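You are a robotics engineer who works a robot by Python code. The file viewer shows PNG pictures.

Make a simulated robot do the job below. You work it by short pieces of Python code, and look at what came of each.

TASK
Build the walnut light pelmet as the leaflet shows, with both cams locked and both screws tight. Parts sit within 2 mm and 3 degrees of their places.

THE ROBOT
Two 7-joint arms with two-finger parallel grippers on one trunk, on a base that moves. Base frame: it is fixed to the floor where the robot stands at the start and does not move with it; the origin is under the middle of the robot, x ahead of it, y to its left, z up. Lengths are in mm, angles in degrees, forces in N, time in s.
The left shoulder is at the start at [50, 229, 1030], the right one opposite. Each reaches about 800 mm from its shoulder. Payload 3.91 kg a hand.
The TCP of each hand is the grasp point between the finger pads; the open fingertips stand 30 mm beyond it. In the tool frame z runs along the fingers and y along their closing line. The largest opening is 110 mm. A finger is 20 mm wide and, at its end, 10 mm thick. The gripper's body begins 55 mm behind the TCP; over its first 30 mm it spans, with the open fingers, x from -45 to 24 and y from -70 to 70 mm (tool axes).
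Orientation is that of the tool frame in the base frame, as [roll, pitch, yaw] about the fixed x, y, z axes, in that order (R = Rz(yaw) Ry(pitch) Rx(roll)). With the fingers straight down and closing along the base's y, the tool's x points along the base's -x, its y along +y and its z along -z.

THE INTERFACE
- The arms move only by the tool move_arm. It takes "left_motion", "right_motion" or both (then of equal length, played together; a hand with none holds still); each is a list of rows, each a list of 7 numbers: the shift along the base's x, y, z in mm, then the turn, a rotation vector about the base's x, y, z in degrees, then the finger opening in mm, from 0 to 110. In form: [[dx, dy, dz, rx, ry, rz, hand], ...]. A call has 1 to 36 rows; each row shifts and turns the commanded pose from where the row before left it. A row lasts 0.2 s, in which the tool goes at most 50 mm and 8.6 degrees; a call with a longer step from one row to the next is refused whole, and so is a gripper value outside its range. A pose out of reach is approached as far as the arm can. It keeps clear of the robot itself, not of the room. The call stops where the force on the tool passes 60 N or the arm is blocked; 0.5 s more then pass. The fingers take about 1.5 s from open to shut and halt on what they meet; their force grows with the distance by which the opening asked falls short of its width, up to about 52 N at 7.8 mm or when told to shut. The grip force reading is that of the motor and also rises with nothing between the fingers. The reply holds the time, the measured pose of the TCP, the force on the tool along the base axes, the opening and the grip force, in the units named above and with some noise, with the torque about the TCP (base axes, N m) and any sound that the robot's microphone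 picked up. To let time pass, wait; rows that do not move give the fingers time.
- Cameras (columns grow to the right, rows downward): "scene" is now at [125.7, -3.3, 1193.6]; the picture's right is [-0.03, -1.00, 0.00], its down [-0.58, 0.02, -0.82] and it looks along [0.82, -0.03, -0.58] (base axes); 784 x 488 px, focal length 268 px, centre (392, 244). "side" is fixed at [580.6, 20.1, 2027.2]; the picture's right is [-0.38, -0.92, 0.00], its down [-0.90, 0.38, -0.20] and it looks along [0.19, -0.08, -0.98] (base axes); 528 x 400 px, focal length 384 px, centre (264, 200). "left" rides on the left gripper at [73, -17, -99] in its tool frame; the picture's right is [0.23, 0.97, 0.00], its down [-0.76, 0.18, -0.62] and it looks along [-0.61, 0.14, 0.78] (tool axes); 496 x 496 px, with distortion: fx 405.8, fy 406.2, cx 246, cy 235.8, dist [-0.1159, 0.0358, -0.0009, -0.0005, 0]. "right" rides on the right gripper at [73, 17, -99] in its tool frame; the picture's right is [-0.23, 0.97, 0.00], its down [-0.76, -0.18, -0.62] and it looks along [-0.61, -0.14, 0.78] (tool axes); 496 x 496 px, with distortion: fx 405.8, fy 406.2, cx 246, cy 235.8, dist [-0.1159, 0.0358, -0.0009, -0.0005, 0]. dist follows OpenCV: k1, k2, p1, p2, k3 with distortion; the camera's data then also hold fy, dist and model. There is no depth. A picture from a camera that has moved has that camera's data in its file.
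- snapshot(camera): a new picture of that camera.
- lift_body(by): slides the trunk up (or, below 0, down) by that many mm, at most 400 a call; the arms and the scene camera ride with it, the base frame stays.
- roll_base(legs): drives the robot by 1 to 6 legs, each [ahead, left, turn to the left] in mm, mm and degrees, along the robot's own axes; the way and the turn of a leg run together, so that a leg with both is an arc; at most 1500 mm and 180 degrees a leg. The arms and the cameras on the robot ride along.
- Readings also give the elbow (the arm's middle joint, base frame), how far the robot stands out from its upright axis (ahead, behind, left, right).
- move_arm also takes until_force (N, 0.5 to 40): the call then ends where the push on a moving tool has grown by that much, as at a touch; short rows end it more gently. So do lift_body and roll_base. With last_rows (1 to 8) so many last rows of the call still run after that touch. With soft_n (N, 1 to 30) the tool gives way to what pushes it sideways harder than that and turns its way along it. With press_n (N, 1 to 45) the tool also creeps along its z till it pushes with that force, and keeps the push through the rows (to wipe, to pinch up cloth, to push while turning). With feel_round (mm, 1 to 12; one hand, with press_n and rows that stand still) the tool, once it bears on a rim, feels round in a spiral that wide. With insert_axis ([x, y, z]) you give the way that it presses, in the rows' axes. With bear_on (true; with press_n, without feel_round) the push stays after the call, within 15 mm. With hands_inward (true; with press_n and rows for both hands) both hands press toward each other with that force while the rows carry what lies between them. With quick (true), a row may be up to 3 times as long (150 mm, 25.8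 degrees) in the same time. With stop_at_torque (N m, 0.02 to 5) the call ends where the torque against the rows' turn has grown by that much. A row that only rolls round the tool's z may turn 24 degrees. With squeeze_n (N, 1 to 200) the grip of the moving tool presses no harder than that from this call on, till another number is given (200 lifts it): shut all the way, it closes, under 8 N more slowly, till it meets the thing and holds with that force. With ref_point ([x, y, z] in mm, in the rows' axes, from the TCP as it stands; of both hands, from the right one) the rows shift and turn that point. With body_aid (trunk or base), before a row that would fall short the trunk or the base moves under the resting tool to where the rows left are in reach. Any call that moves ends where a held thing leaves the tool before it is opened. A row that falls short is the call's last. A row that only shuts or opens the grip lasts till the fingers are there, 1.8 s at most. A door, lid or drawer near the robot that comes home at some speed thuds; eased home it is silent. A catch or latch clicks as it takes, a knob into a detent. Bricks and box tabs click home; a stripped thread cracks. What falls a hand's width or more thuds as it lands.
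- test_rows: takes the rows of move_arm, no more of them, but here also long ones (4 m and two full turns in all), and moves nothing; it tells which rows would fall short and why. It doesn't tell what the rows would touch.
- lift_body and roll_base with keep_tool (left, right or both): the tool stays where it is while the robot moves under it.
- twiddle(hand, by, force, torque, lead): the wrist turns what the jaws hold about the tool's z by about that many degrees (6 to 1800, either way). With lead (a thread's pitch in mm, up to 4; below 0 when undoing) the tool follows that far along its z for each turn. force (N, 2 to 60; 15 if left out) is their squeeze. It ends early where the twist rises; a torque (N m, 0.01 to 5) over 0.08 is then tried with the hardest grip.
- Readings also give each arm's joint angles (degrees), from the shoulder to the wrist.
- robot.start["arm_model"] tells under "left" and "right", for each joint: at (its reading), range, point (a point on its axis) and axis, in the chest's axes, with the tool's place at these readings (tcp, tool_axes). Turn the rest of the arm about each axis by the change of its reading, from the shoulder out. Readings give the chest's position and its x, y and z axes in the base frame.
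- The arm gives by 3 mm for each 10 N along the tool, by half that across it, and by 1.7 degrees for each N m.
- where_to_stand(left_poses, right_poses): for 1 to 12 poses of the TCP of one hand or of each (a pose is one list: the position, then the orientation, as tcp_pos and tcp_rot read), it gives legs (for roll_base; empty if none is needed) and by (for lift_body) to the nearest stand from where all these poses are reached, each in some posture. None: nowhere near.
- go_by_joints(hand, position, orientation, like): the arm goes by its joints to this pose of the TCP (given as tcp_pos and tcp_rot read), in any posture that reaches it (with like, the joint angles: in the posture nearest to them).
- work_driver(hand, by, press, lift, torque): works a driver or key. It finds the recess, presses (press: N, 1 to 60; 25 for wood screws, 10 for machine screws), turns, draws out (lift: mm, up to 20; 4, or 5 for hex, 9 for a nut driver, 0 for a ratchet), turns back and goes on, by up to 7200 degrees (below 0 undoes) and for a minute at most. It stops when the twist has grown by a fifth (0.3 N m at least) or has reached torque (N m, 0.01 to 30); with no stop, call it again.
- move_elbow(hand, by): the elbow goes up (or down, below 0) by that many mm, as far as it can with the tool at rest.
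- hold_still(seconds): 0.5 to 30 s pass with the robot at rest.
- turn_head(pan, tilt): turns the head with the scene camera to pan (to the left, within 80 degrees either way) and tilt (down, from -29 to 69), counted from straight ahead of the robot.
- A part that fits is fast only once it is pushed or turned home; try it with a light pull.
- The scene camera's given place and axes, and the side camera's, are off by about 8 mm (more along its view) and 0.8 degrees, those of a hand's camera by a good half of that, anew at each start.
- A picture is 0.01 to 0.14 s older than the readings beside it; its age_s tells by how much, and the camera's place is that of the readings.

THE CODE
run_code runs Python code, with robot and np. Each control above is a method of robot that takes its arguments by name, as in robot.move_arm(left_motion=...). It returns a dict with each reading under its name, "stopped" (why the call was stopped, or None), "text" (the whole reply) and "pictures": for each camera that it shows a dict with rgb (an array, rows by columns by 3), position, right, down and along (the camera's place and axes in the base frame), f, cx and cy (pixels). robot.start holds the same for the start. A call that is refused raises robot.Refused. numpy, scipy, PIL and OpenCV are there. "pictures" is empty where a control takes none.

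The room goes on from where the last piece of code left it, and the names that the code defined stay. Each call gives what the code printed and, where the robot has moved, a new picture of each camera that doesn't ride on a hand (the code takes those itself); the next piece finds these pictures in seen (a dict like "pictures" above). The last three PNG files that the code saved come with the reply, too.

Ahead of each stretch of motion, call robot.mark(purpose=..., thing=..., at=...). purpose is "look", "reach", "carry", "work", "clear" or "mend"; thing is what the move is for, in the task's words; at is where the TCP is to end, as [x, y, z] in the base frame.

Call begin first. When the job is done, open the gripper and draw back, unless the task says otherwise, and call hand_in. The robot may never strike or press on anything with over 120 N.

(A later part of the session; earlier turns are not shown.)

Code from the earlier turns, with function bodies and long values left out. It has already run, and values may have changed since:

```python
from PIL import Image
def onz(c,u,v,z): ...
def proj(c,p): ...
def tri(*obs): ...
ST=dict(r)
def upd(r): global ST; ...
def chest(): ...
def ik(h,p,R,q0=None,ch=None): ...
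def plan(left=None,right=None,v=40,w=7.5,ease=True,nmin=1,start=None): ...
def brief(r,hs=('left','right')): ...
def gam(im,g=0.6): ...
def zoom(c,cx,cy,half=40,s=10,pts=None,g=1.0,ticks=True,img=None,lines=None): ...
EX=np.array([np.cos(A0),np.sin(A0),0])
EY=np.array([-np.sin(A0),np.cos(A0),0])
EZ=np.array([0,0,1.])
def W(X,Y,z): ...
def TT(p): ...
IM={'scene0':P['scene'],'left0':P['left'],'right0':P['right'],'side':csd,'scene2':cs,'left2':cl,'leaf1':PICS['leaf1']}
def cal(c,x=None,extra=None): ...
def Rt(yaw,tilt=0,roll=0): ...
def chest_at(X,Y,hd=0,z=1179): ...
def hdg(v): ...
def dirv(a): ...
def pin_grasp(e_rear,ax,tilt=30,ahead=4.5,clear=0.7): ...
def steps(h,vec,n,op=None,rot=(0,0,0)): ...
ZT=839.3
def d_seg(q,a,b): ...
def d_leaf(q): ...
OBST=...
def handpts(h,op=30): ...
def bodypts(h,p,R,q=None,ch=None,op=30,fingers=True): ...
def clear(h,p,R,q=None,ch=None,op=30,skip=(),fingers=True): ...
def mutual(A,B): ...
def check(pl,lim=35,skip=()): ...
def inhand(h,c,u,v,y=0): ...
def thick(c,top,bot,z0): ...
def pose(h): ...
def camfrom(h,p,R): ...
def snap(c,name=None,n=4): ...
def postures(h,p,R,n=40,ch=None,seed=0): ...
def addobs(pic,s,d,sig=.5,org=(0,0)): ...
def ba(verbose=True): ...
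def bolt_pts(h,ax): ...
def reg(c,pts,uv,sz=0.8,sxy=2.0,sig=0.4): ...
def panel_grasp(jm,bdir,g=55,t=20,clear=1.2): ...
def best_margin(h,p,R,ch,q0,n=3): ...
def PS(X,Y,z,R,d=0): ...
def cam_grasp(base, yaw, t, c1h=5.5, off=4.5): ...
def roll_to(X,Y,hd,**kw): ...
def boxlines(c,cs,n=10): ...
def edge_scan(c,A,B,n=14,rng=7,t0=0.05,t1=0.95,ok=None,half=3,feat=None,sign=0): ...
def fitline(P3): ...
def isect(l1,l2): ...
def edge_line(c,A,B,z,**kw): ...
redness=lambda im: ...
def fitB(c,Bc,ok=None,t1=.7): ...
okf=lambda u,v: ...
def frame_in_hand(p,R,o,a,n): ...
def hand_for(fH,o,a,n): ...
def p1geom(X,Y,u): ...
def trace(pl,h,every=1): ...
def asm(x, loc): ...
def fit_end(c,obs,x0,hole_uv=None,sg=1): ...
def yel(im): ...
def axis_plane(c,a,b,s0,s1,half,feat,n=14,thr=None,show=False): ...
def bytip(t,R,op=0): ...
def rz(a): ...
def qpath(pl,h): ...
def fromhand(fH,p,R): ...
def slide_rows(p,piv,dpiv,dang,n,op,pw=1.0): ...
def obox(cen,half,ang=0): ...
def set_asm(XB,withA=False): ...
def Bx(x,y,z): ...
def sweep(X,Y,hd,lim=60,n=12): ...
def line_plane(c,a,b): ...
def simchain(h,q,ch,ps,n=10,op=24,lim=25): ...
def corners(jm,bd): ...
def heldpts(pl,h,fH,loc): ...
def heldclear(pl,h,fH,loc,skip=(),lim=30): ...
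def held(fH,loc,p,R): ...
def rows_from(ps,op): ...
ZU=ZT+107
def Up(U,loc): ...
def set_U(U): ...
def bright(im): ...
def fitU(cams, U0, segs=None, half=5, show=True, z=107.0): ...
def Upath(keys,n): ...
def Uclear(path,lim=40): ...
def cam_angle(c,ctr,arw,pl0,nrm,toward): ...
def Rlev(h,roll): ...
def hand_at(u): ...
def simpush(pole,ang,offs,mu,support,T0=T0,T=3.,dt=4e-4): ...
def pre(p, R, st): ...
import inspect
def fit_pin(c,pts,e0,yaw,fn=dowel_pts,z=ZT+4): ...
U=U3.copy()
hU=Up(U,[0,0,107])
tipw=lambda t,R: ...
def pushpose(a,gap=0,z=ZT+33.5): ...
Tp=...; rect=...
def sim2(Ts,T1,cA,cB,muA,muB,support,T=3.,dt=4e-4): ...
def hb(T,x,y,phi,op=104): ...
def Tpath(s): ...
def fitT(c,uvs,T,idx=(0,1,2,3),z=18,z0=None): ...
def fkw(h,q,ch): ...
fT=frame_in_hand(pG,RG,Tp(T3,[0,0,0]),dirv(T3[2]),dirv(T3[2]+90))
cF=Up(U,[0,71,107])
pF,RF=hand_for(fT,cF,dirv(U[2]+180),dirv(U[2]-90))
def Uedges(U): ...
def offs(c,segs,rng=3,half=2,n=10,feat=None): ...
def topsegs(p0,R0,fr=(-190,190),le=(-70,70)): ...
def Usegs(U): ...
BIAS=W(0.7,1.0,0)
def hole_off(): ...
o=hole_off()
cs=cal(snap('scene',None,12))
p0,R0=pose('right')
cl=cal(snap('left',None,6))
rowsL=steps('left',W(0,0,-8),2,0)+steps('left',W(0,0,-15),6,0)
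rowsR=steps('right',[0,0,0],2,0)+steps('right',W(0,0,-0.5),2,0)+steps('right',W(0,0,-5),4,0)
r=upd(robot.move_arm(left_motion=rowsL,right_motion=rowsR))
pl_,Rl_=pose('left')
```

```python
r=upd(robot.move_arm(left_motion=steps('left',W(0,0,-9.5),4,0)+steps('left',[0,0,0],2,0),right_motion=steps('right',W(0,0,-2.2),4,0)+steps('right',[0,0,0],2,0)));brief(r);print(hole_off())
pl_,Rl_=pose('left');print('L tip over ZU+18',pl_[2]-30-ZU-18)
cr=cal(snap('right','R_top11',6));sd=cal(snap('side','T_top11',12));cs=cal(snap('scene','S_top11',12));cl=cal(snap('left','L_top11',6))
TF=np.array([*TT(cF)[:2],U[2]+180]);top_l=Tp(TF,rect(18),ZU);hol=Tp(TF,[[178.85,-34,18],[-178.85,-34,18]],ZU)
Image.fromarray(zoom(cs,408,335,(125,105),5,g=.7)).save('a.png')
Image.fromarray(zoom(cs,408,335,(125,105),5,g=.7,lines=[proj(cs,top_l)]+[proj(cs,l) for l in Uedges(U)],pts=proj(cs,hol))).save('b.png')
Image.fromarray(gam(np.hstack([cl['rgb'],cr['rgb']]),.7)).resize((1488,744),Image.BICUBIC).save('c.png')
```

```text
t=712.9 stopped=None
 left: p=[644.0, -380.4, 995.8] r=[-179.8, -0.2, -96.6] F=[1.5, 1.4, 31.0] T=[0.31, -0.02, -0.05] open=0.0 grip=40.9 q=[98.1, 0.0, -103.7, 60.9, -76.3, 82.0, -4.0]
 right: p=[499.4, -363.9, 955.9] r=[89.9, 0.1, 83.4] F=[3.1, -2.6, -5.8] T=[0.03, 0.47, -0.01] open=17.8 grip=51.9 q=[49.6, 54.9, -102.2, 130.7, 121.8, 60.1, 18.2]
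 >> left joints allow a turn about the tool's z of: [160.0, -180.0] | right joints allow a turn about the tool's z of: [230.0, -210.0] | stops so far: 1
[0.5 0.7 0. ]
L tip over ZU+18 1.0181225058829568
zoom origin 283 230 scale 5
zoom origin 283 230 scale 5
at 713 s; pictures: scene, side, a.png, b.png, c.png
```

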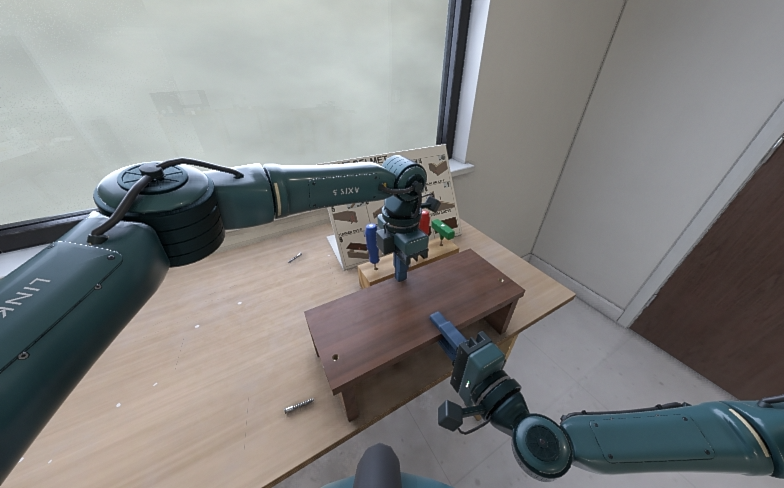

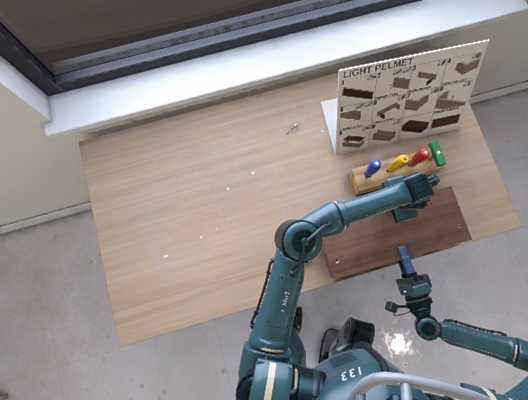

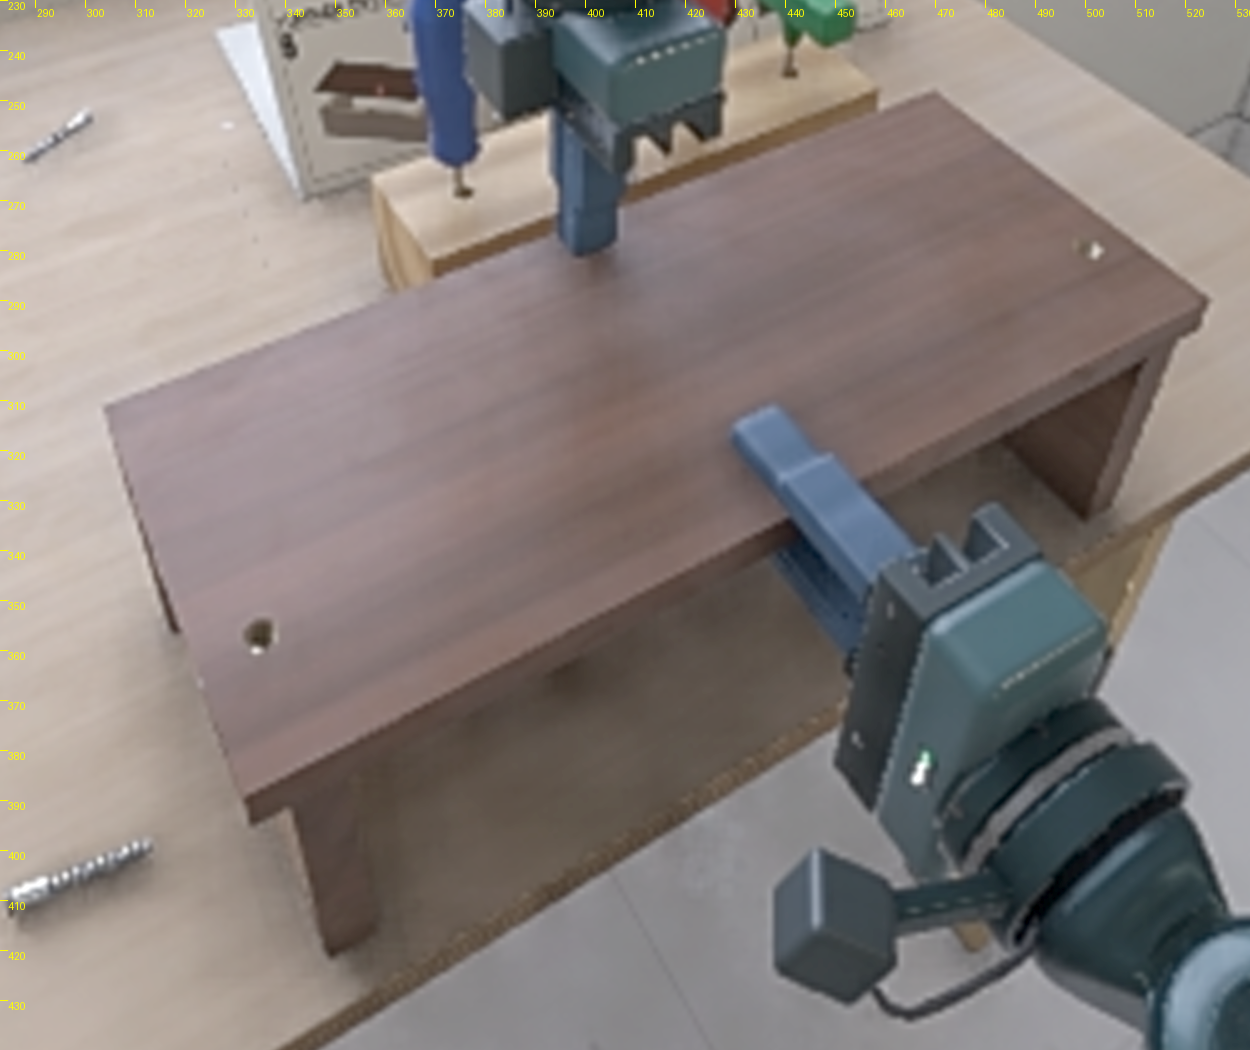

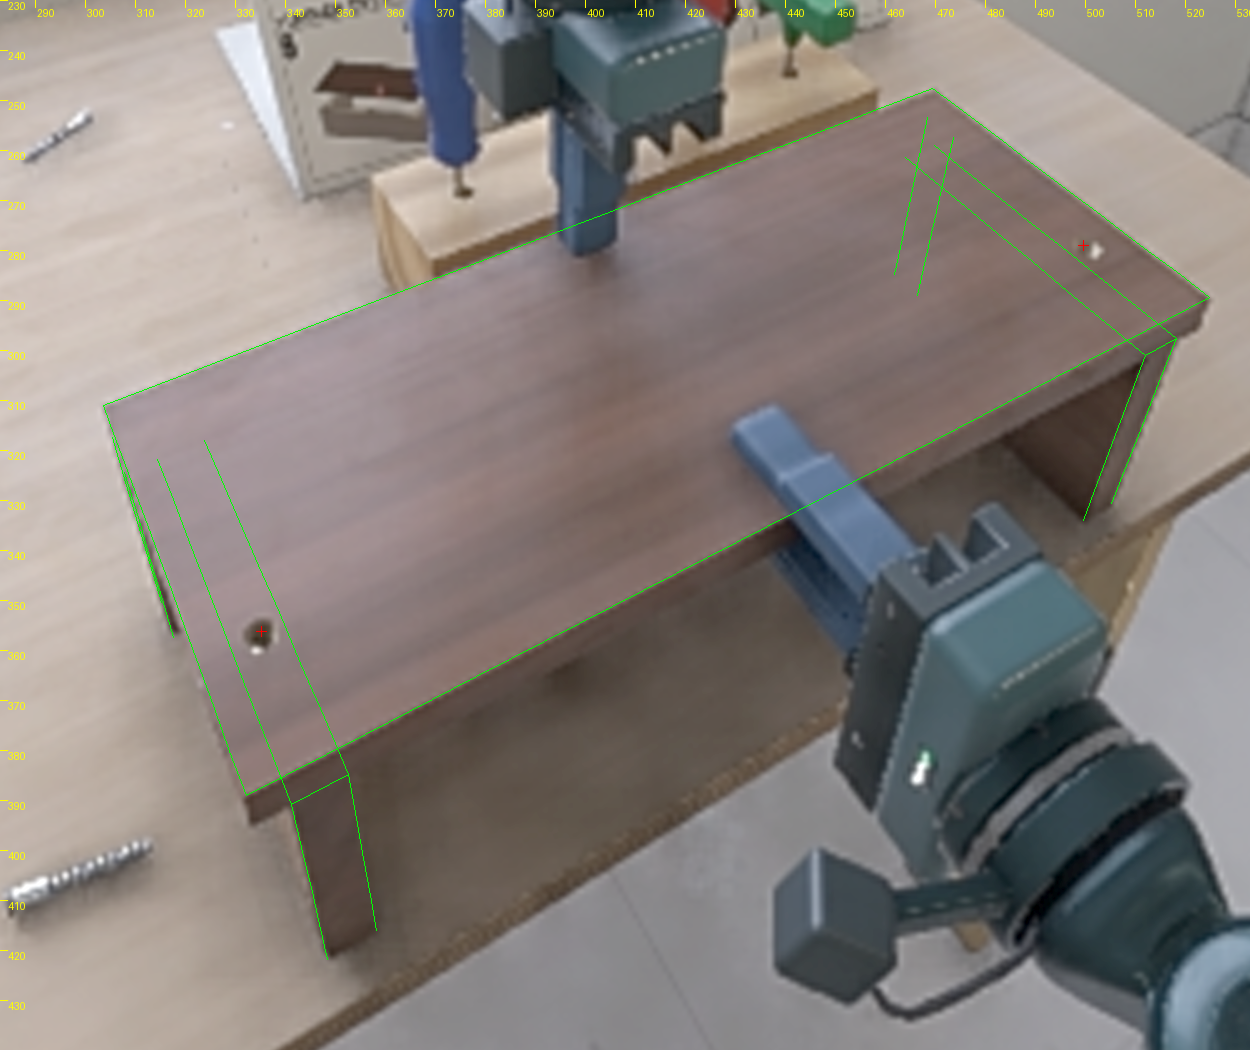

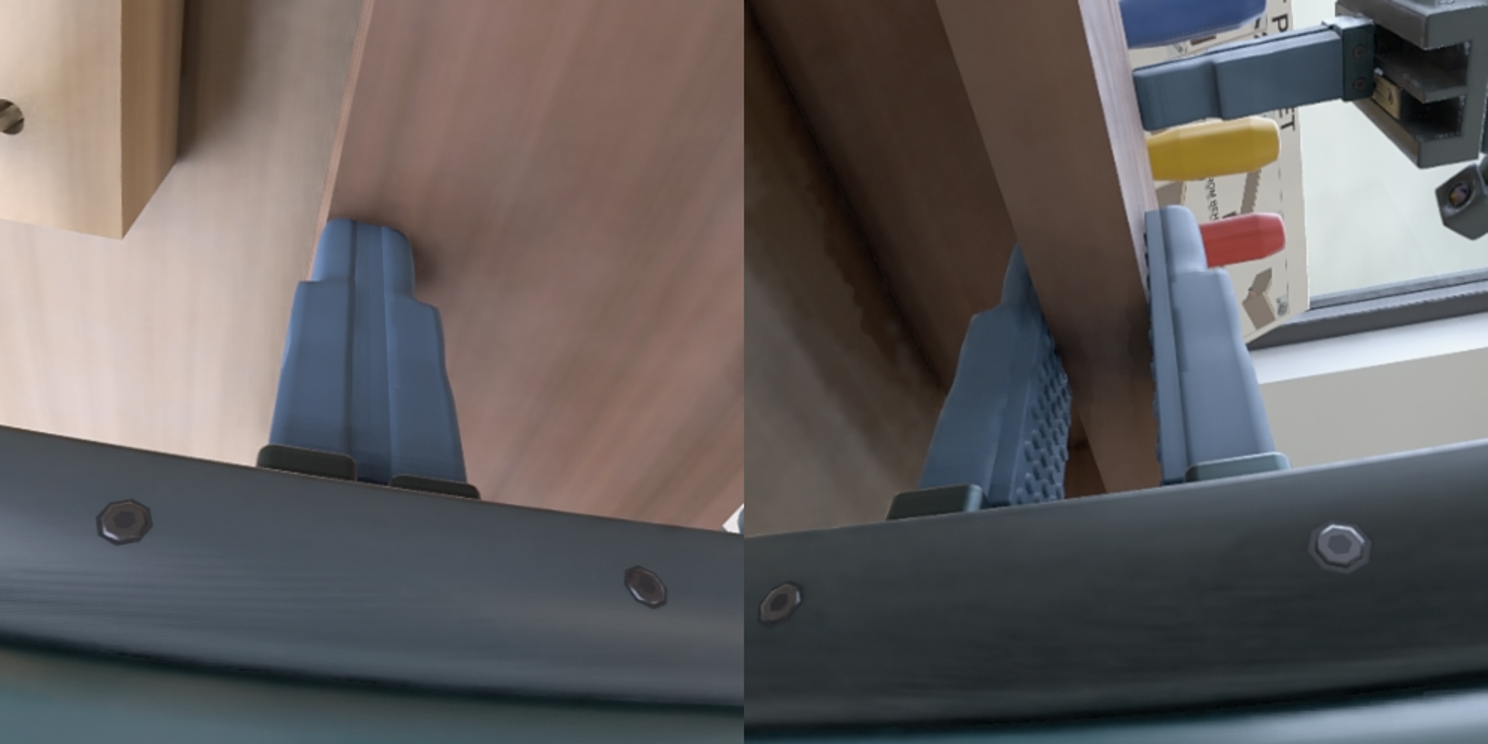

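```python
r=upd(robot.move_arm(left_motion=steps('left',[0,0,0],5,0),press_n=42));brief(r);print(hole_off())
pl_,Rl_=pose('left');print('L tip over ZU+18',pl_[2]-30-ZU-18)
sd=cal(snap('side','T_top12',14));cs=cal(snap('scene','S_top12',14));cl=cal(snap('left','L_top12',6))
H=lambda l:Tp(TF,l,ZU)
sg=[('front L',H([-195,80,18]),H([-110,80,18]),EX),('front R',H([150,80,18]),H([195,80,18]),EX),('back L',H([-195,-80,18]),H([-100,-80,18]),EX),('back R',H([60,-80,18]),H([190,-80,18]),EX),('right F',H([199.5,0,18]),H([199.5,75,18]),EY),('right B',H([199.5,-75,18]),H([199.5,0,18]),EY),('left F',H([-199.5,30,18]),H([-199.5,75,18]),EY),('left B',H([-199.5,-75,18]),H([-199.5,-30,18]),EY)]
print('scene');offs(cs,sg,rng=2.5);offs(cs,Usegs(U),rng=2.5)
print('side');offs(sd,[s for s in sg if s[0] not in('front L','left F')],rng=1.75)
Image.fromarray(zoom(sd,393,232,(90,60),7,g=.8)).save('a.png')
Image.fromarray(zoom(cl,232,80,(40,80),7,g=.8)).save('b.png')
```

```text
t=714.1 stopped=None
 left: p=[644.0, -380.4, 995.8] r=[-179.6, -0.2, -96.6] F=[0.6, 1.9, 41.1] T=[0.39, 0.03, -0.09] open=0.0 grip=40.0 q=[98.1, -0.1, -103.7, 60.7, -76.4, 82.0, -4.0]
 right: p=[499.4, -363.9, 955.9] r=[89.9, 0.1, 83.4] F=[5.0, -3.0, -6.8] T=[0.04, 0.51, 0.0] open=17.8 grip=52.0 q=[49.6, 54.9, -102.2, 130.6, 121.9, 60.0, 18.3]
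 >> left joints allow a turn about the tool's z of: [160.0, -180.0] | stops so far: 1
[0.5 0.7 0. ]
L tip over ZU+18 0.9947243300146056
scene
   front L -0.03 +- 0.14
   front R -0.85 +- 2.18
   back L -0.13 +- 0.12
   back R -0.79 +- 0.26
   right F 0.21 +- 0.1
   right B 0.2 +- 0.08
   left F 2.35 +- 0.55
   left B 2.17 +- 0.72
   A out 0.49 +- 0.2
   A in -2.02 +- 1.33
   B in -0.74 +- 0.19
   B out -0.65 +- 0.1
side
   front R -1.03 +- 0.11
   back L -0.77 +- 0.12
   back R -0.91 +- 1.69
   right F -1.56 +- 0.14
   right B -1.4 +- 0.09
   left B 3.02 +- 1.23
zoom origin 303 172 scale 7
zoom origin 192 0 scale 7
at 714 s; pictures: scene, side, a.png, b.png
```

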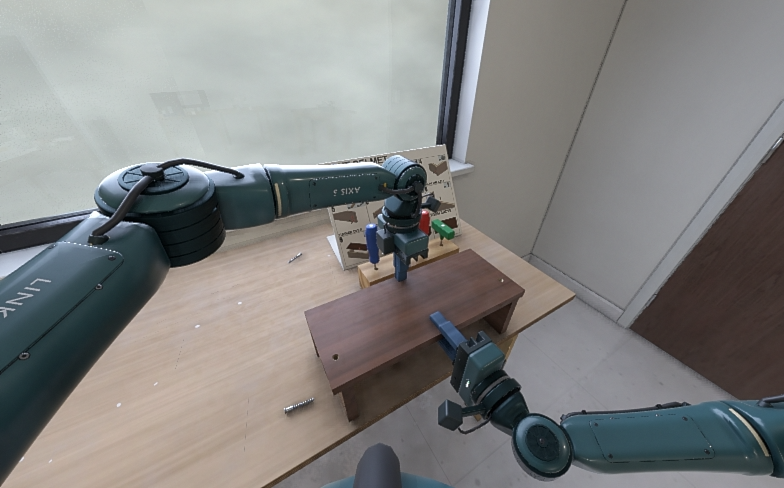

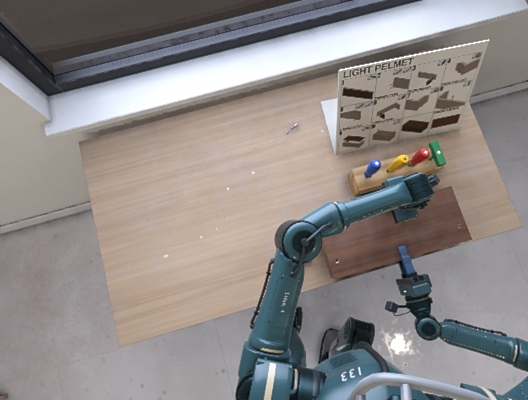

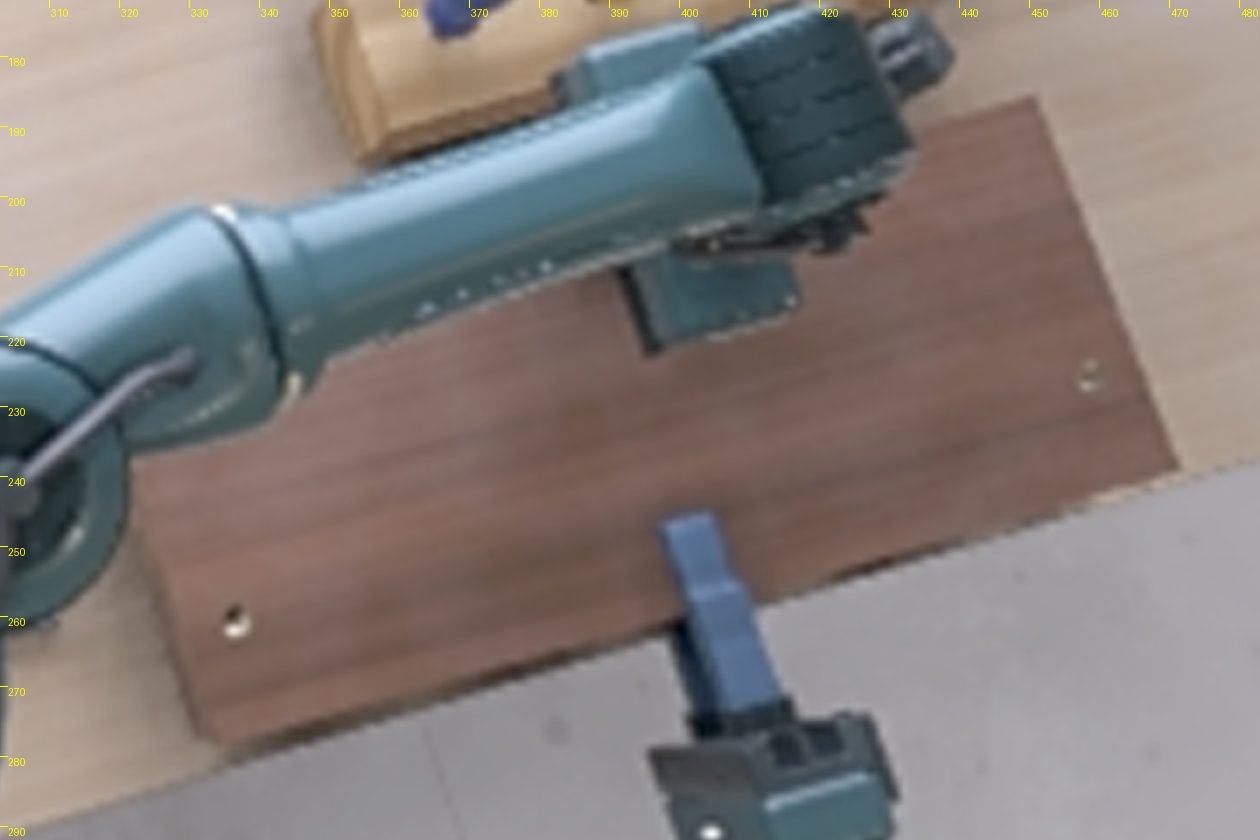

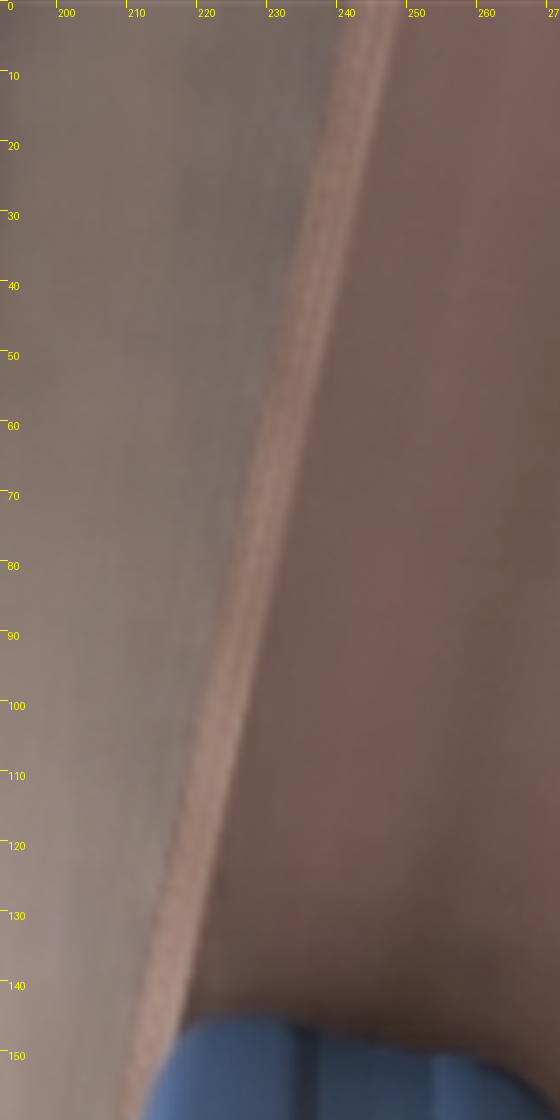

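```python
OBST['top']=obox([TF[0],TF[1],ZU+9],[199.5,80,9],TF[2]);OBST.pop('dowel',None)
hA=Up(U,[178.85,105.3,125]);hB=Up(U,[-178.85,105.3,125]);print(TT(hA),TT(hB),TT(onz(cs,335,356.8,ZU+18)),TT(onz(cs,500.3,279.4,ZU+18)))
uv=proj(cs,W(599,-50,ZT+4));Image.fromarray(zoom(cs,uv[0],uv[1],24,20)).save('a.png')
uv=proj(cs,W(1015,-133,ZT+4));Image.fromarray(zoom(cs,uv[0],uv[1],16,20)).save('b.png')
s1=W(600.5,-24,ZT+5);a1=dirv(-94)
ch=chest()
for tl in (28,20):
    pg,Rg=pin_grasp(s1,a1,tl,8.5)
    print('pick1',tl,postures('left',pg,Rg,30,ch)[:6],{k:round(v) for k,v in clear('left',pg,Rg,op=22).items() if v<40})
for yw in (75,90,105):
    Ri=Rt(yw,-62);pi_=hB+EZ*20-Ri.apply([0,0,30]);e,m,q=best_margin('left',pi_,Ri,ch,np.array([78,25,-96,107,-120,33,30.]));print('B',yw,round(e,1),round(m),q.round())
```

```text
[ 578.  -125.   964.3] [ 576.8 -482.7  964.3] [ 577.4 -123.9  964.3] [ 575.7 -482.9  964.3]
zoom origin 276 380 scale 20
zoom origin 278 244 scale 20
pick1 28 [([2, 46, -20, 132, -123, 82, 158], [497, 330, 959], 12), ([-3, 32, -11, 132, 51, -93, -31], [456, 291, 916], 12), ([4, 49, -24, 132, -122, 79, 160], [509, 339, 974], 12), ([12, 58, -35, 132, 61, -70, -15], [538, 353, 1013], 12), ([-4, 25, -6, 132, 47, -100, -36], [433, 262, 897], 12), ([-1, 39, -15, 132, 54, -88, -27], [475, 311, 935], 12)] {'table': 1, 'screw1': 6}
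pick1 20 [([5, 34, -19, 131, 48, -100, -23], [490, 281, 923], 12), ([16, 50, -35, 131, 56, -86, -12], [544, 320, 984], 12), ([12, 45, -30, 131, 54, -90, -15], [528, 311, 964], 12), ([7, 38, -23, 131, -130, 96, 159], [503, 292, 936], 12), ([11, 44, -28, 131, -127, 91, 164], [524, 308, 959], 8), ([12, 45, -30, 131, -126, 90, 165], [529, 311, 965], 7)] {'table': 1, 'screw1': 6}
B 75 0.0 25 [ 78.   2. -90.  71. -83.  25. -21.]
B 90 0.0 25 [  76.    2.  -90.   81. -133.   29.   34.]
B 105 0.0 10 [  83.   -3. -100.   84. -154.   42.   72.]
at 714 s; pictures: a.png, b.png
```

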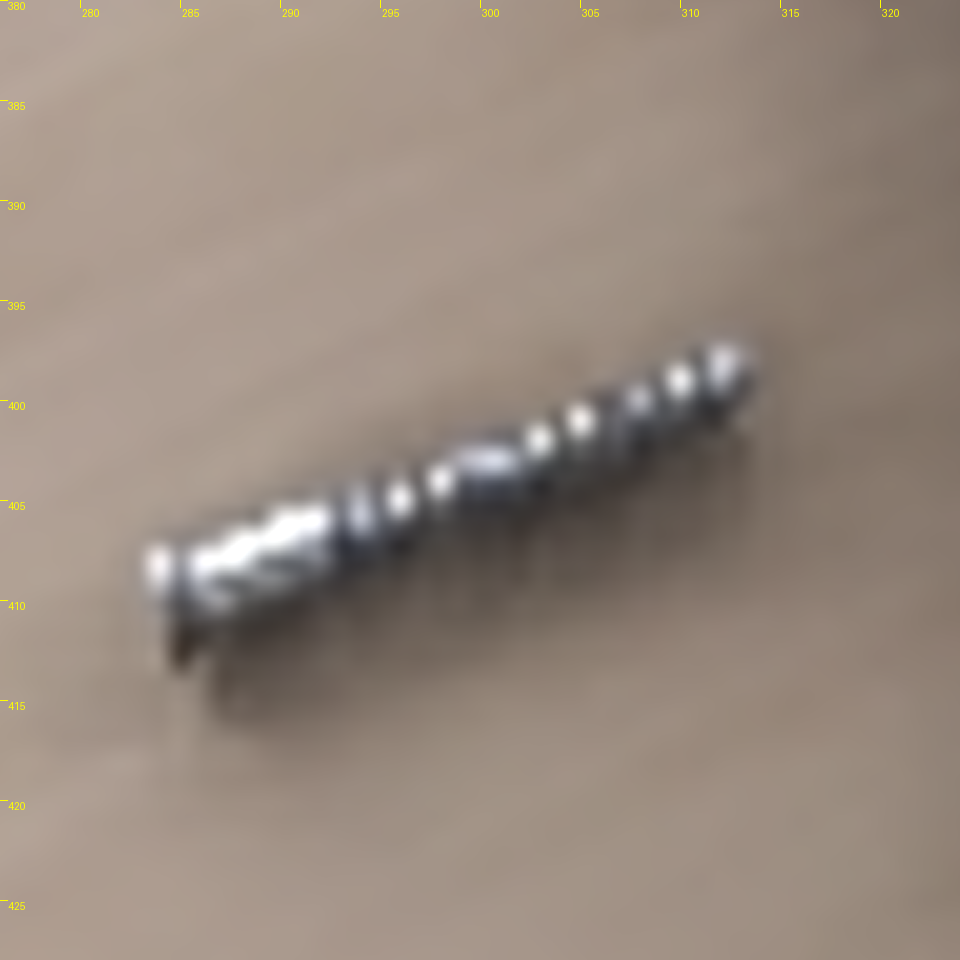

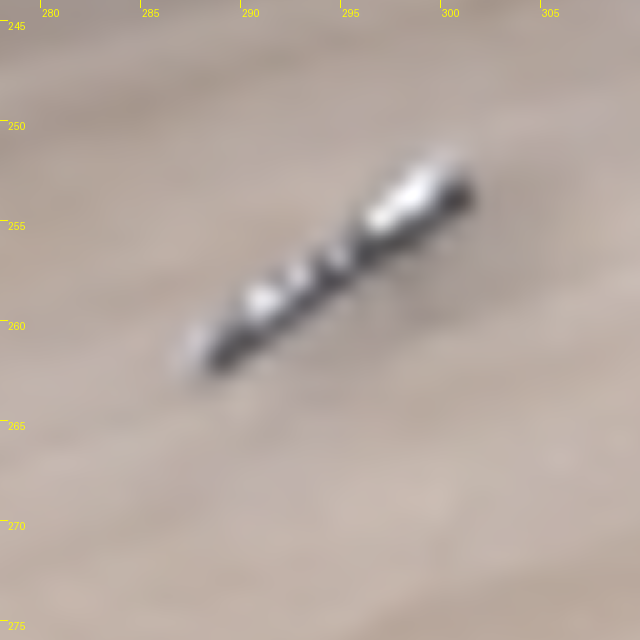

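```python
h1=onz(cs,284.0,410,ZT+5);t1=onz(cs,313.2,398.7,ZT+3.5);h2=onz(cs,300.7,253,ZT+5);t2=onz(cs,287.8,262,ZT+3.5)
print(TT(h1),TT(t1),np.linalg.norm(h1-t1),hdg(t1-h1),TT(h2),TT(t2),np.linalg.norm(h2-t2),hdg(t2-h2))
a1=dirv(hdg(t1-h1));a2=dirv(hdg(t2-h2))
pgR,RgR=pin_grasp(h1,a1,14,6.5);pgL,RgL=pin_grasp(h2,a2,4,6)
qv=np.array([100,40,-100,90,-75,85,0.])
e,m,qp=best_margin('right',pgR+40*EZ,RgR,ch,qv);print('R pick',e,m,qp.round(),{k:round(v) for k,v in clear('right',pgR,RgR,qp,op=22).items() if v<70})
for yw in (-100,-120,-140,-160):
    Ri=Rt(yw,-76);pi_=hB+EZ*15-Ri.apply([0,0,26]);e,m,q=best_margin('right',pi_,Ri,ch,qp);print('B',yw,round(e,1),round(m),q.round(),{k:round(v) for k,v in clear('right',pi_,Ri,q,op=22).items() if v<70})
for st in [(315,-200,-30),(315,-170,-30),(312,-150,-33),(310,-220,-25)]:
    c2=chest_at(*st);e,m,q=best_margin('left',pgL,RgL,c2,qv);print(st,'L pick',round(e,1),round(m),q.round(),{k:round(v) for k,v in clear('left',pgL,RgL,q,c2,op=22).items() if v<70})
```

```text
[602.7 -23.9 844.3] [597.2 -73.5 842.8] 49.94928822088396 -96.39289760192835 [1039.3 -159.4  844.3] [1016.2 -115.4  842.8] 49.7420068045153 117.71565089574436
R pick 1.0520896176924588 1.6211032516366686e-11 [  73.  -23.  -90.   70. -111.  104.  -18.] {'table': 1, 'screw1': 4, 'front': 34, 'A': 46, 'top': 35}
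B -100 0.0 13 [  81.   39. -111.   39.   -3.  102. -116.] {'B': 22, 'top': 4}
B -120 0.0 37 [ 53.  55. -58.  68. -32.  78. -94.] {'B': 22, 'top': 4}
B -140 0.0 55 [ 35.  65. -44.  89. -34.  50. -86.] {'B': 22, 'top': 4}
B -160 0.0 37 [ 24.  73. -41. 107. -34.  18. -80.] {'B': 22, 'top': 4}
(315, -200, -30) L pick 0.0 33 [  82.   33. -103.   35.  -81.   78.  -31.] {'table': 1, 'leaf': -3, 'sill': 60}
(315, -170, -30) L pick 0.0 27 [  82.   27. -104.   29.  -80.   79.  -31.] {'table': 1, 'leaf': -3, 'sill': 60}
(312, -150, -33) L pick 0.0 29 [  82.   30. -103.   31.  -81.   78.  -29.] {'table': 1, 'leaf': -3, 'sill': 60}
(310, -220, -25) L pick 0.5 8 [  79.   17. -102.   10.  -80.   80.  -45.] {'table': 1, 'leaf': -3, 'sill': 60}
at 714 s; pictures: none, as the robot has not moved
```

```python
import types
f=OBST['leaf'];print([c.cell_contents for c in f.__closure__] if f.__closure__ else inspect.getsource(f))
a=IM['T_top4'];b=IM['S_d3'];c_=IM['S_top12']
a=cal(a);b=cal(b);c_=cal(c_)
Image.fromarray(zoom(a,320,115,(50,50),10,g=.9)).save('a.png')
Image.fromarray(zoom(b,350,225,(55,65),8,g=.9)).save('b.png')
```

```text
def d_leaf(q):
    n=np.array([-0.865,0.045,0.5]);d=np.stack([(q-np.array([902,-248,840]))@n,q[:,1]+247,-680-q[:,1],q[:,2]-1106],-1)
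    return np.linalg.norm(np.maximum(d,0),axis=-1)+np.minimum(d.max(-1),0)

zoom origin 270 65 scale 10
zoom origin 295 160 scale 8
at 714 s; pictures: a.png, b.png
```

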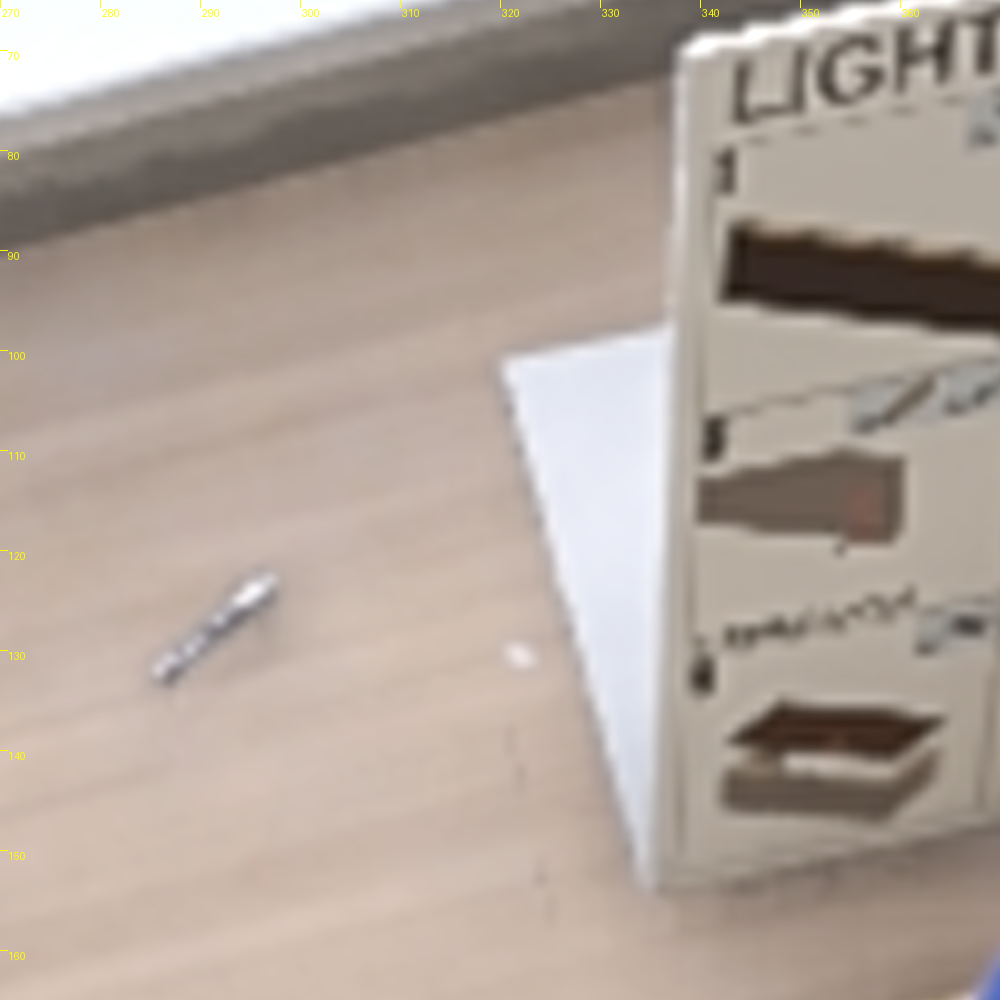

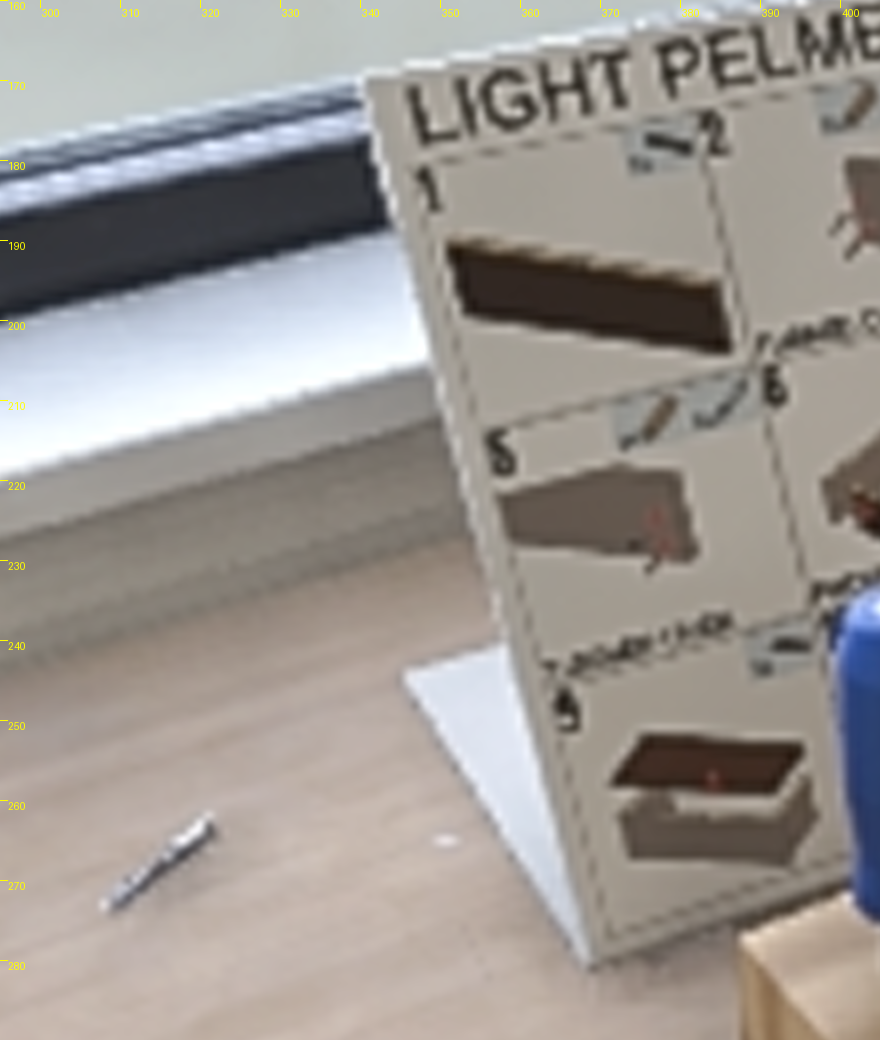

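```python
lb=tri((a,335,153.5),(b,369,280.5));lt=tri((a,338.3,69.3),(b,340.3,169.3));lf=tri((a,320,100.5),(b,345.3,244.5));print(TT(lb[0]),lb[1],TT(lt[0]),lt[1],TT(lf[0]))
h2=(onz(a,296.8,123,ZT+5)+onz(b,321.2,262.6,ZT+5))/2;t2=(onz(a,285.5,133,ZT+3.5)+onz(b,307.8,273.5,ZT+3.5))/2;print(TT(h2),TT(t2),hdg(t2-h2));a2=dirv(hdg(t2-h2))
LB,LT=TT(lb[0]),TT(lt[0]);eu=(LT-LB)/np.linalg.norm(LT-LB);ew=np.array([-0.05,-1,0.]);ew-=eu*(ew@eu);ew/=np.linalg.norm(ew);en=np.cross(eu,ew);LL=np.linalg.norm(LT-LB)
def d_leaf2(q):
    d=q-LB;d=np.stack([np.abs(d@eu-LL/2)-LL/2,np.abs(d@ew-217)-219,np.abs(d@en)-4],-1);return np.linalg.norm(np.maximum(d,0),axis=-1)+np.minimum(d.max(-1),0)
OBST['leaf']=d_leaf2
pgL,RgL=pin_grasp(h2,a2,3,6.5)
for st in [(315,-170,-30),(310,-170,-30)]:
    c2=chest_at(*st);e,m,q=best_margin('left',pgL,RgL,c2,qv);print(st,'L pick',round(e,1),round(m),q.round(),{k:round(v) for k,v in clear('left',pgL,RgL,q,c2,op=22).items() if v<70})
Rb=Rt(-135,-76);pb=hB+EZ*15-Rb.apply([0,0,26]);RA=Rt(90,-87);pA=hA+EZ*15-RA.apply([0,0,26])
pblue=W(796,-294.5,991)
for st in [(232,-32,-27),(270,0,-15),(270,30,-15),(270,30,-20),(260,0,-10),(260,-20,-5),(280,60,-15),(250,40,-10)]:
    c2=chest_at(*st);o=[]
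    for nm,h,p,R,q_ in (('Rpick','right',pgR,RgR,qv),('RinsB','right',pb,Rb,np.array([60,60,-80,90,-40,60,-80.])),('blue','right',pblue,Rt(-60,0),qv),('drvA','right',hA+180*EZ,Rt(-60,0),qv),('drvB','right',hB+180*EZ,Rt(-60,0),qv),('LinsA','left',pA,RA,np.array([70,40,-80,120,-140,50,40.])),('Lhold','left',W(660,-290,ZU+18)-Rt(80,-55).apply([0,0,30]),Rt(80,-55),np.array([78,25,-96,107,-120,33,30.]))):
        e,m,q=best_margin(h,p,R,c2,q_);o.append(f'{nm}:{e:.0f}/{m:.0f}/q2={q[1]:.0f},q4={q[3]:.0f},q6={q[5]:.0f}')
    print(st,o)
```

```text
[ 905.4 -249.8  840.1] [0.7, 0.7] [1053.1 -256.7 1103.6] [0.5, 0.5] [1097.2 -259.3  838.2]
[1039.6 -160.4  844.3] [1015.6 -114.   842.8] 117.387595225771
(315, -170, -30) L pick 0.0 29 [  82.   29. -104.   31.  -80.   77.  -31.] {'table': 1, 'leaf': 46, 'sill': 62}
(310, -170, -30) L pick 0.0 24 [  81.   27. -104.   26.  -79.   78.  -33.] {'table': 1, 'leaf': 46, 'sill': 62}
(232, -32, -27) ['Rpick:0/0/q2=-23,q4=69,q6=100', 'RinsB:0/59/q2=68,q4=85,q6=54', 'blue:11/3/q2=-20,q4=8,q6=89', 'drvA:0/25/q2=3,q4=92,q6=90', 'drvB:0/24/q2=39,q4=82,q6=91', 'LinsA:0/11/q2=70,q4=133,q6=-10', 'Lhold:0/42/q2=37,q4=102,q6=30']
(270, 0, -15) ['Rpick:0/20/q2=-3,q4=94,q6=91', 'RinsB:0/53/q2=93,q4=91,q6=59', 'blue:0/30/q2=22,q4=63,q6=85', 'drvA:0/25/q2=25,q4=113,q6=90', 'drvB:0/16/q2=66,q4=98,q6=99', 'LinsA:0/15/q2=50,q4=129,q6=2', 'Lhold:0/37/q2=14,q4=91,q6=29']
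(270, 30, -15) ['Rpick:0/25/q2=2,q4=99,q6=90', 'RinsB:0/50/q2=91,q4=83,q6=65', 'blue:0/31/q2=24,q4=62,q6=84', 'drvA:0/25/q2=30,q4=115,q6=90', 'drvB:0/15/q2=67,q4=93,q6=100', 'LinsA:0/18/q2=43,q4=126,q6=7', 'Lhold:0/32/q2=9,q4=84,q6=34']
(270, 30, -20) ['Rpick:0/20/q2=-3,q4=94,q6=91', 'RinsB:0/51/q2=83,q4=81,q6=64', 'blue:0/28/q2=15,q4=52,q6=87', 'drvA:0/25/q2=24,q4=110,q6=90', 'drvB:0/19/q2=58,q4=88,q6=96', 'LinsA:0/14/q2=46,q4=130,q6=9', 'Lhold:0/39/q2=16,q4=90,q6=33']
(260, 0, -10) ['Rpick:0/24/q2=1,q4=97,q6=90', 'RinsB:0/48/q2=99,q4=92,q6=60', 'blue:0/30/q2=29,q4=67,q6=85', 'drvA:0/25/q2=30,q4=115,q6=90', 'drvB:0/11/q2=73,q4=100,q6=104', 'LinsA:0/20/q2=42,q4=124,q6=12', 'Lhold:0/30/q2=7,q4=83,q6=34']
(260, -20, -5) ['Rpick:0/25/q2=2,q4=98,q6=86', 'RinsB:0/40/q2=107,q4=98,q6=58', 'blue:0/30/q2=36,q4=75,q6=85', 'drvA:0/25/q2=32,q4=117,q6=90', 'drvB:0/5/q2=81,q4=106,q6=110', 'LinsA:0/22/q2=41,q4=122,q6=14', 'Lhold:0/27/q2=4,q4=81,q6=36']
(280, 60, -15) ['Rpick:0/29/q2=6,q4=104,q6=86', 'RinsB:0/44/q2=89,q4=76,q6=71', 'blue:0/30/q2=28,q4=63,q6=85', 'drvA:0/25/q2=36,q4=118,q6=90', 'drvB:0/13/q2=69,q4=89,q6=102', 'LinsA:0/20/q2=35,q4=124,q6=13', 'Lhold:0/26/q2=3,q4=79,q6=32']
(250, 40, -10) ['Rpick:0/29/q2=7,q4=100,q6=86', 'RinsB:0/48/q2=94,q4=81,q6=67', 'blue:0/29/q2=30,q4=61,q6=86', 'drvA:0/25/q2=36,q4=115,q6=90', 'drvB:0/11/q2=72,q4=91,q6=104', 'LinsA:0/26/q2=36,q4=118,q6=7', 'Lhold:0/22/q2=-1,q4=72,q6=36']
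at 714 s; pictures: none, as the robot has not moved
```

```python
SB=(315,-170,-30);SC=(265,20,-17)
ch=chest();p0,R0=pose('right');qa=np.array(ST['right_joint angles'])
pret=p0+W(-52,0,2);qa2,e=ik('right',pret,R0,qa)
prest,Rrest=pre(W(560,-170,1085),Rt(-96,8),SC);e,m,qb=best_margin('right',prest,Rrest,ch,np.array([100,20,-100,100,-80,85,0.]));print(TT(prest),e,m,qb.round(),qa2.round())
wpR=[(pret,R0,36)]
for s in np.linspace(0,1,13)[1:]:
    p_,R_,j=fkw('right',qa2+(qb-qa2)*s,ch);wpR.append((p_,R_,36-12*s));print(round(s,2),TT(p_).round(),TT(R_.apply([0,0,1])).round(1),{k:round(v) for k,v in clear('right',p_,R_,qa2+(qb-qa2)*s,op=36).items() if v<60})
```

```text
[ 489.3 -270.6 1085. ] 0.00028193280458454855 24.586370662616304 [ 117.   29. -100.  119.  -69.   90.  -14.] [  46.   62. -106.  137.  114.   62.   20.]
0.08 [ 503. -293. 1033.] [0.9 0.1 0.3] {'top': 39}
0.17 [ 498. -272. 1101.] [0.8 0.2 0.6] {'top': 54}
0.25 [ 474. -246. 1155.] [0.5 0.4 0.8] {}
0.33 [ 437. -218. 1187.] [0.2 0.5 0.8] {}
0.42 [ 397. -193. 1197.] [-0.2  0.6  0.8] {}
0.5 [ 362. -176. 1185.] [-0.5  0.7  0.6] {}
0.58 [ 339. -169. 1157.] [-0.7  0.7  0.2] {}
0.67 [ 334. -174. 1121.] [-0.8  0.6 -0.1] {}
0.75 [ 350. -190. 1087.] [-0.7  0.5 -0.5] {}
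0.83 [ 385. -214. 1065.] [-0.6  0.3 -0.8] {}
0.92 [ 434. -243. 1063.] [-0.3  0.1 -0.9] {}
1.0 [ 489. -271. 1085.] [-0.  -0.1 -1. ] {}
at 714 s; pictures: none, as the robot has not moved
```

```python
prest,Rrest=W(480,-430,1090),Rt(-96-10,8);e,m,qb=best_margin('right',prest,Rrest,ch,np.array([110,50,-105,105,-75,85,0.]));print(e,m,qb.round())
def sm(s): return s*s*(3-2*s)
wpR=[(pret,R0,36)];q=qa2.copy()
for s in np.linspace(0,1,17)[1:]:
    qs=qa2+(qb-qa2)*s+np.sin(np.pi*s)*np.array([-4,12,-4,-4,0,-26,0]);p_,R_,j=fkw('right',qs,ch);wpR.append((p_,R_,36-12*s));q,e=ik('right',p_,R_,q)
    print(round(s,2),TT(p_).round(),TT(R_.apply([0,0,1])).round(1),{k:round(v) for k,v in clear('right',p_,R_,qs,op=36).items() if v<60},q.round())
pl0,Rl0=pose('left')
ppL,RpL=pre(pgL+60*EZ,RgL,SB);print(TT(ppL))
wpL=[(pl0+70*EZ+10*EY,Rl0,0),(W(760,-130,1060),Rt(100,0),12),(ppL+40*EZ-30*EX,RpL,22),(ppL,RpL,22)]
pl=plan(left=wpL,right=wpR,v=45,w=8.3);check(pl);print(qpath(pl,'left'),qpath(pl,'right'));print(robot.test_rows(**{k:v[:36] for k,v in pl.items()})['text'])
```

```text
6.898573666075883e-05 24.916628299584772 [ 127.   50. -116.  114.  -73.   90.  -43.]
0.06 [ 493. -306.  986.] [1.  0.1 0.2] {'top': 6} [  49.   64. -106.  135.  102.   59.   15.]
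0.12 [ 495. -302. 1009.] [0.9 0.2 0.3] {'top': 25} [  53.   65. -107.  133.   90.   55.   12.]
0.19 [ 493. -297. 1026.] [0.9 0.4 0.3] {'top': 40} [  56.   67. -107.  130.   78.   52.    8.]
0.25 [ 489. -291. 1038.] [0.8 0.5 0.4] {'top': 42} [  60.   68. -108.  128.   66.   50.    5.]
0.31 [ 483. -284. 1046.] [0.7 0.6 0.4] {'top': 51} [  64.   69. -108.  127.   54.   48.    1.]
0.38 [ 477. -278. 1051.] [0.6 0.7 0.3] {} [  68.   69. -108.  125.   41.   48.   -2.]
0.44 [ 471. -273. 1054.] [0.5 0.8 0.3] {'top': 40} [  72.   69. -108.  123.   29.   48.   -6.]
0.5 [ 463. -269. 1055.] [0.4 0.9 0.2] {'top': 20} [  77.   69. -108.  122.   17.   49.   -9.]
0.56 [ 455. -266. 1053.] [0.2 1.  0.1] {'top': 19} [  81.   68. -108.  120.    5.   52.  -13.]
0.62 [ 448. -267. 1049.] [ 0.1  1.  -0.1] {'top': 43} [  86.   67. -108.  119.   -7.   56.  -16.]
0.69 [ 441. -275. 1043.] [-0.   1.  -0.3] {} [  91.   65. -108.  118.  -19.   61.  -20.]
0.75 [ 438. -290. 1036.] [-0.1  0.9 -0.5] {} [  96.   63. -107.  117.  -30.   67.  -24.]
0.81 [ 440. -315. 1032.] [-0.2  0.7 -0.7] {} [ 102.   61. -107.  116.  -42.   73.  -28.]
0.88 [ 449. -349. 1037.] [-0.2  0.5 -0.9] {} [ 107.   58. -107.  116.  -53.   80.  -33.]
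0.94 [ 463. -389. 1055.] [-0.1  0.2 -1. ] {} [ 114.   55. -107.  115.  -65.   87.  -37.]
1.0 [ 480. -430. 1090.] [-0.  -0.1 -1. ] {} [ 120.   52. -108.  114.  -76.   94.  -42.]
[947.3  28.1 930.5]
40 rows; near: {('left', 'front'): (23, 1), ('left', 'top'): (5, 1), ('right', 'top'): (-6, 1)} end q {'left': [89, 30, -108, 34, -76, 82, -30], 'right': [120, 52, -107, 114, -76, 95, -42]}
{'err': np.float64(0.0), 'minq6': 82, 'maxstep': 6, 'margin': 23, 'end': [89, 30, -108, 34, -76, 82, -30]} {'err': np.float64(0.0), 'minq6': 48, 'maxstep': 6, 'margin': 8, 'end': [120, 52, -107, 114, -76, 95, -42]}
every row is in reach
at 714 s; pictures: scene, side
```

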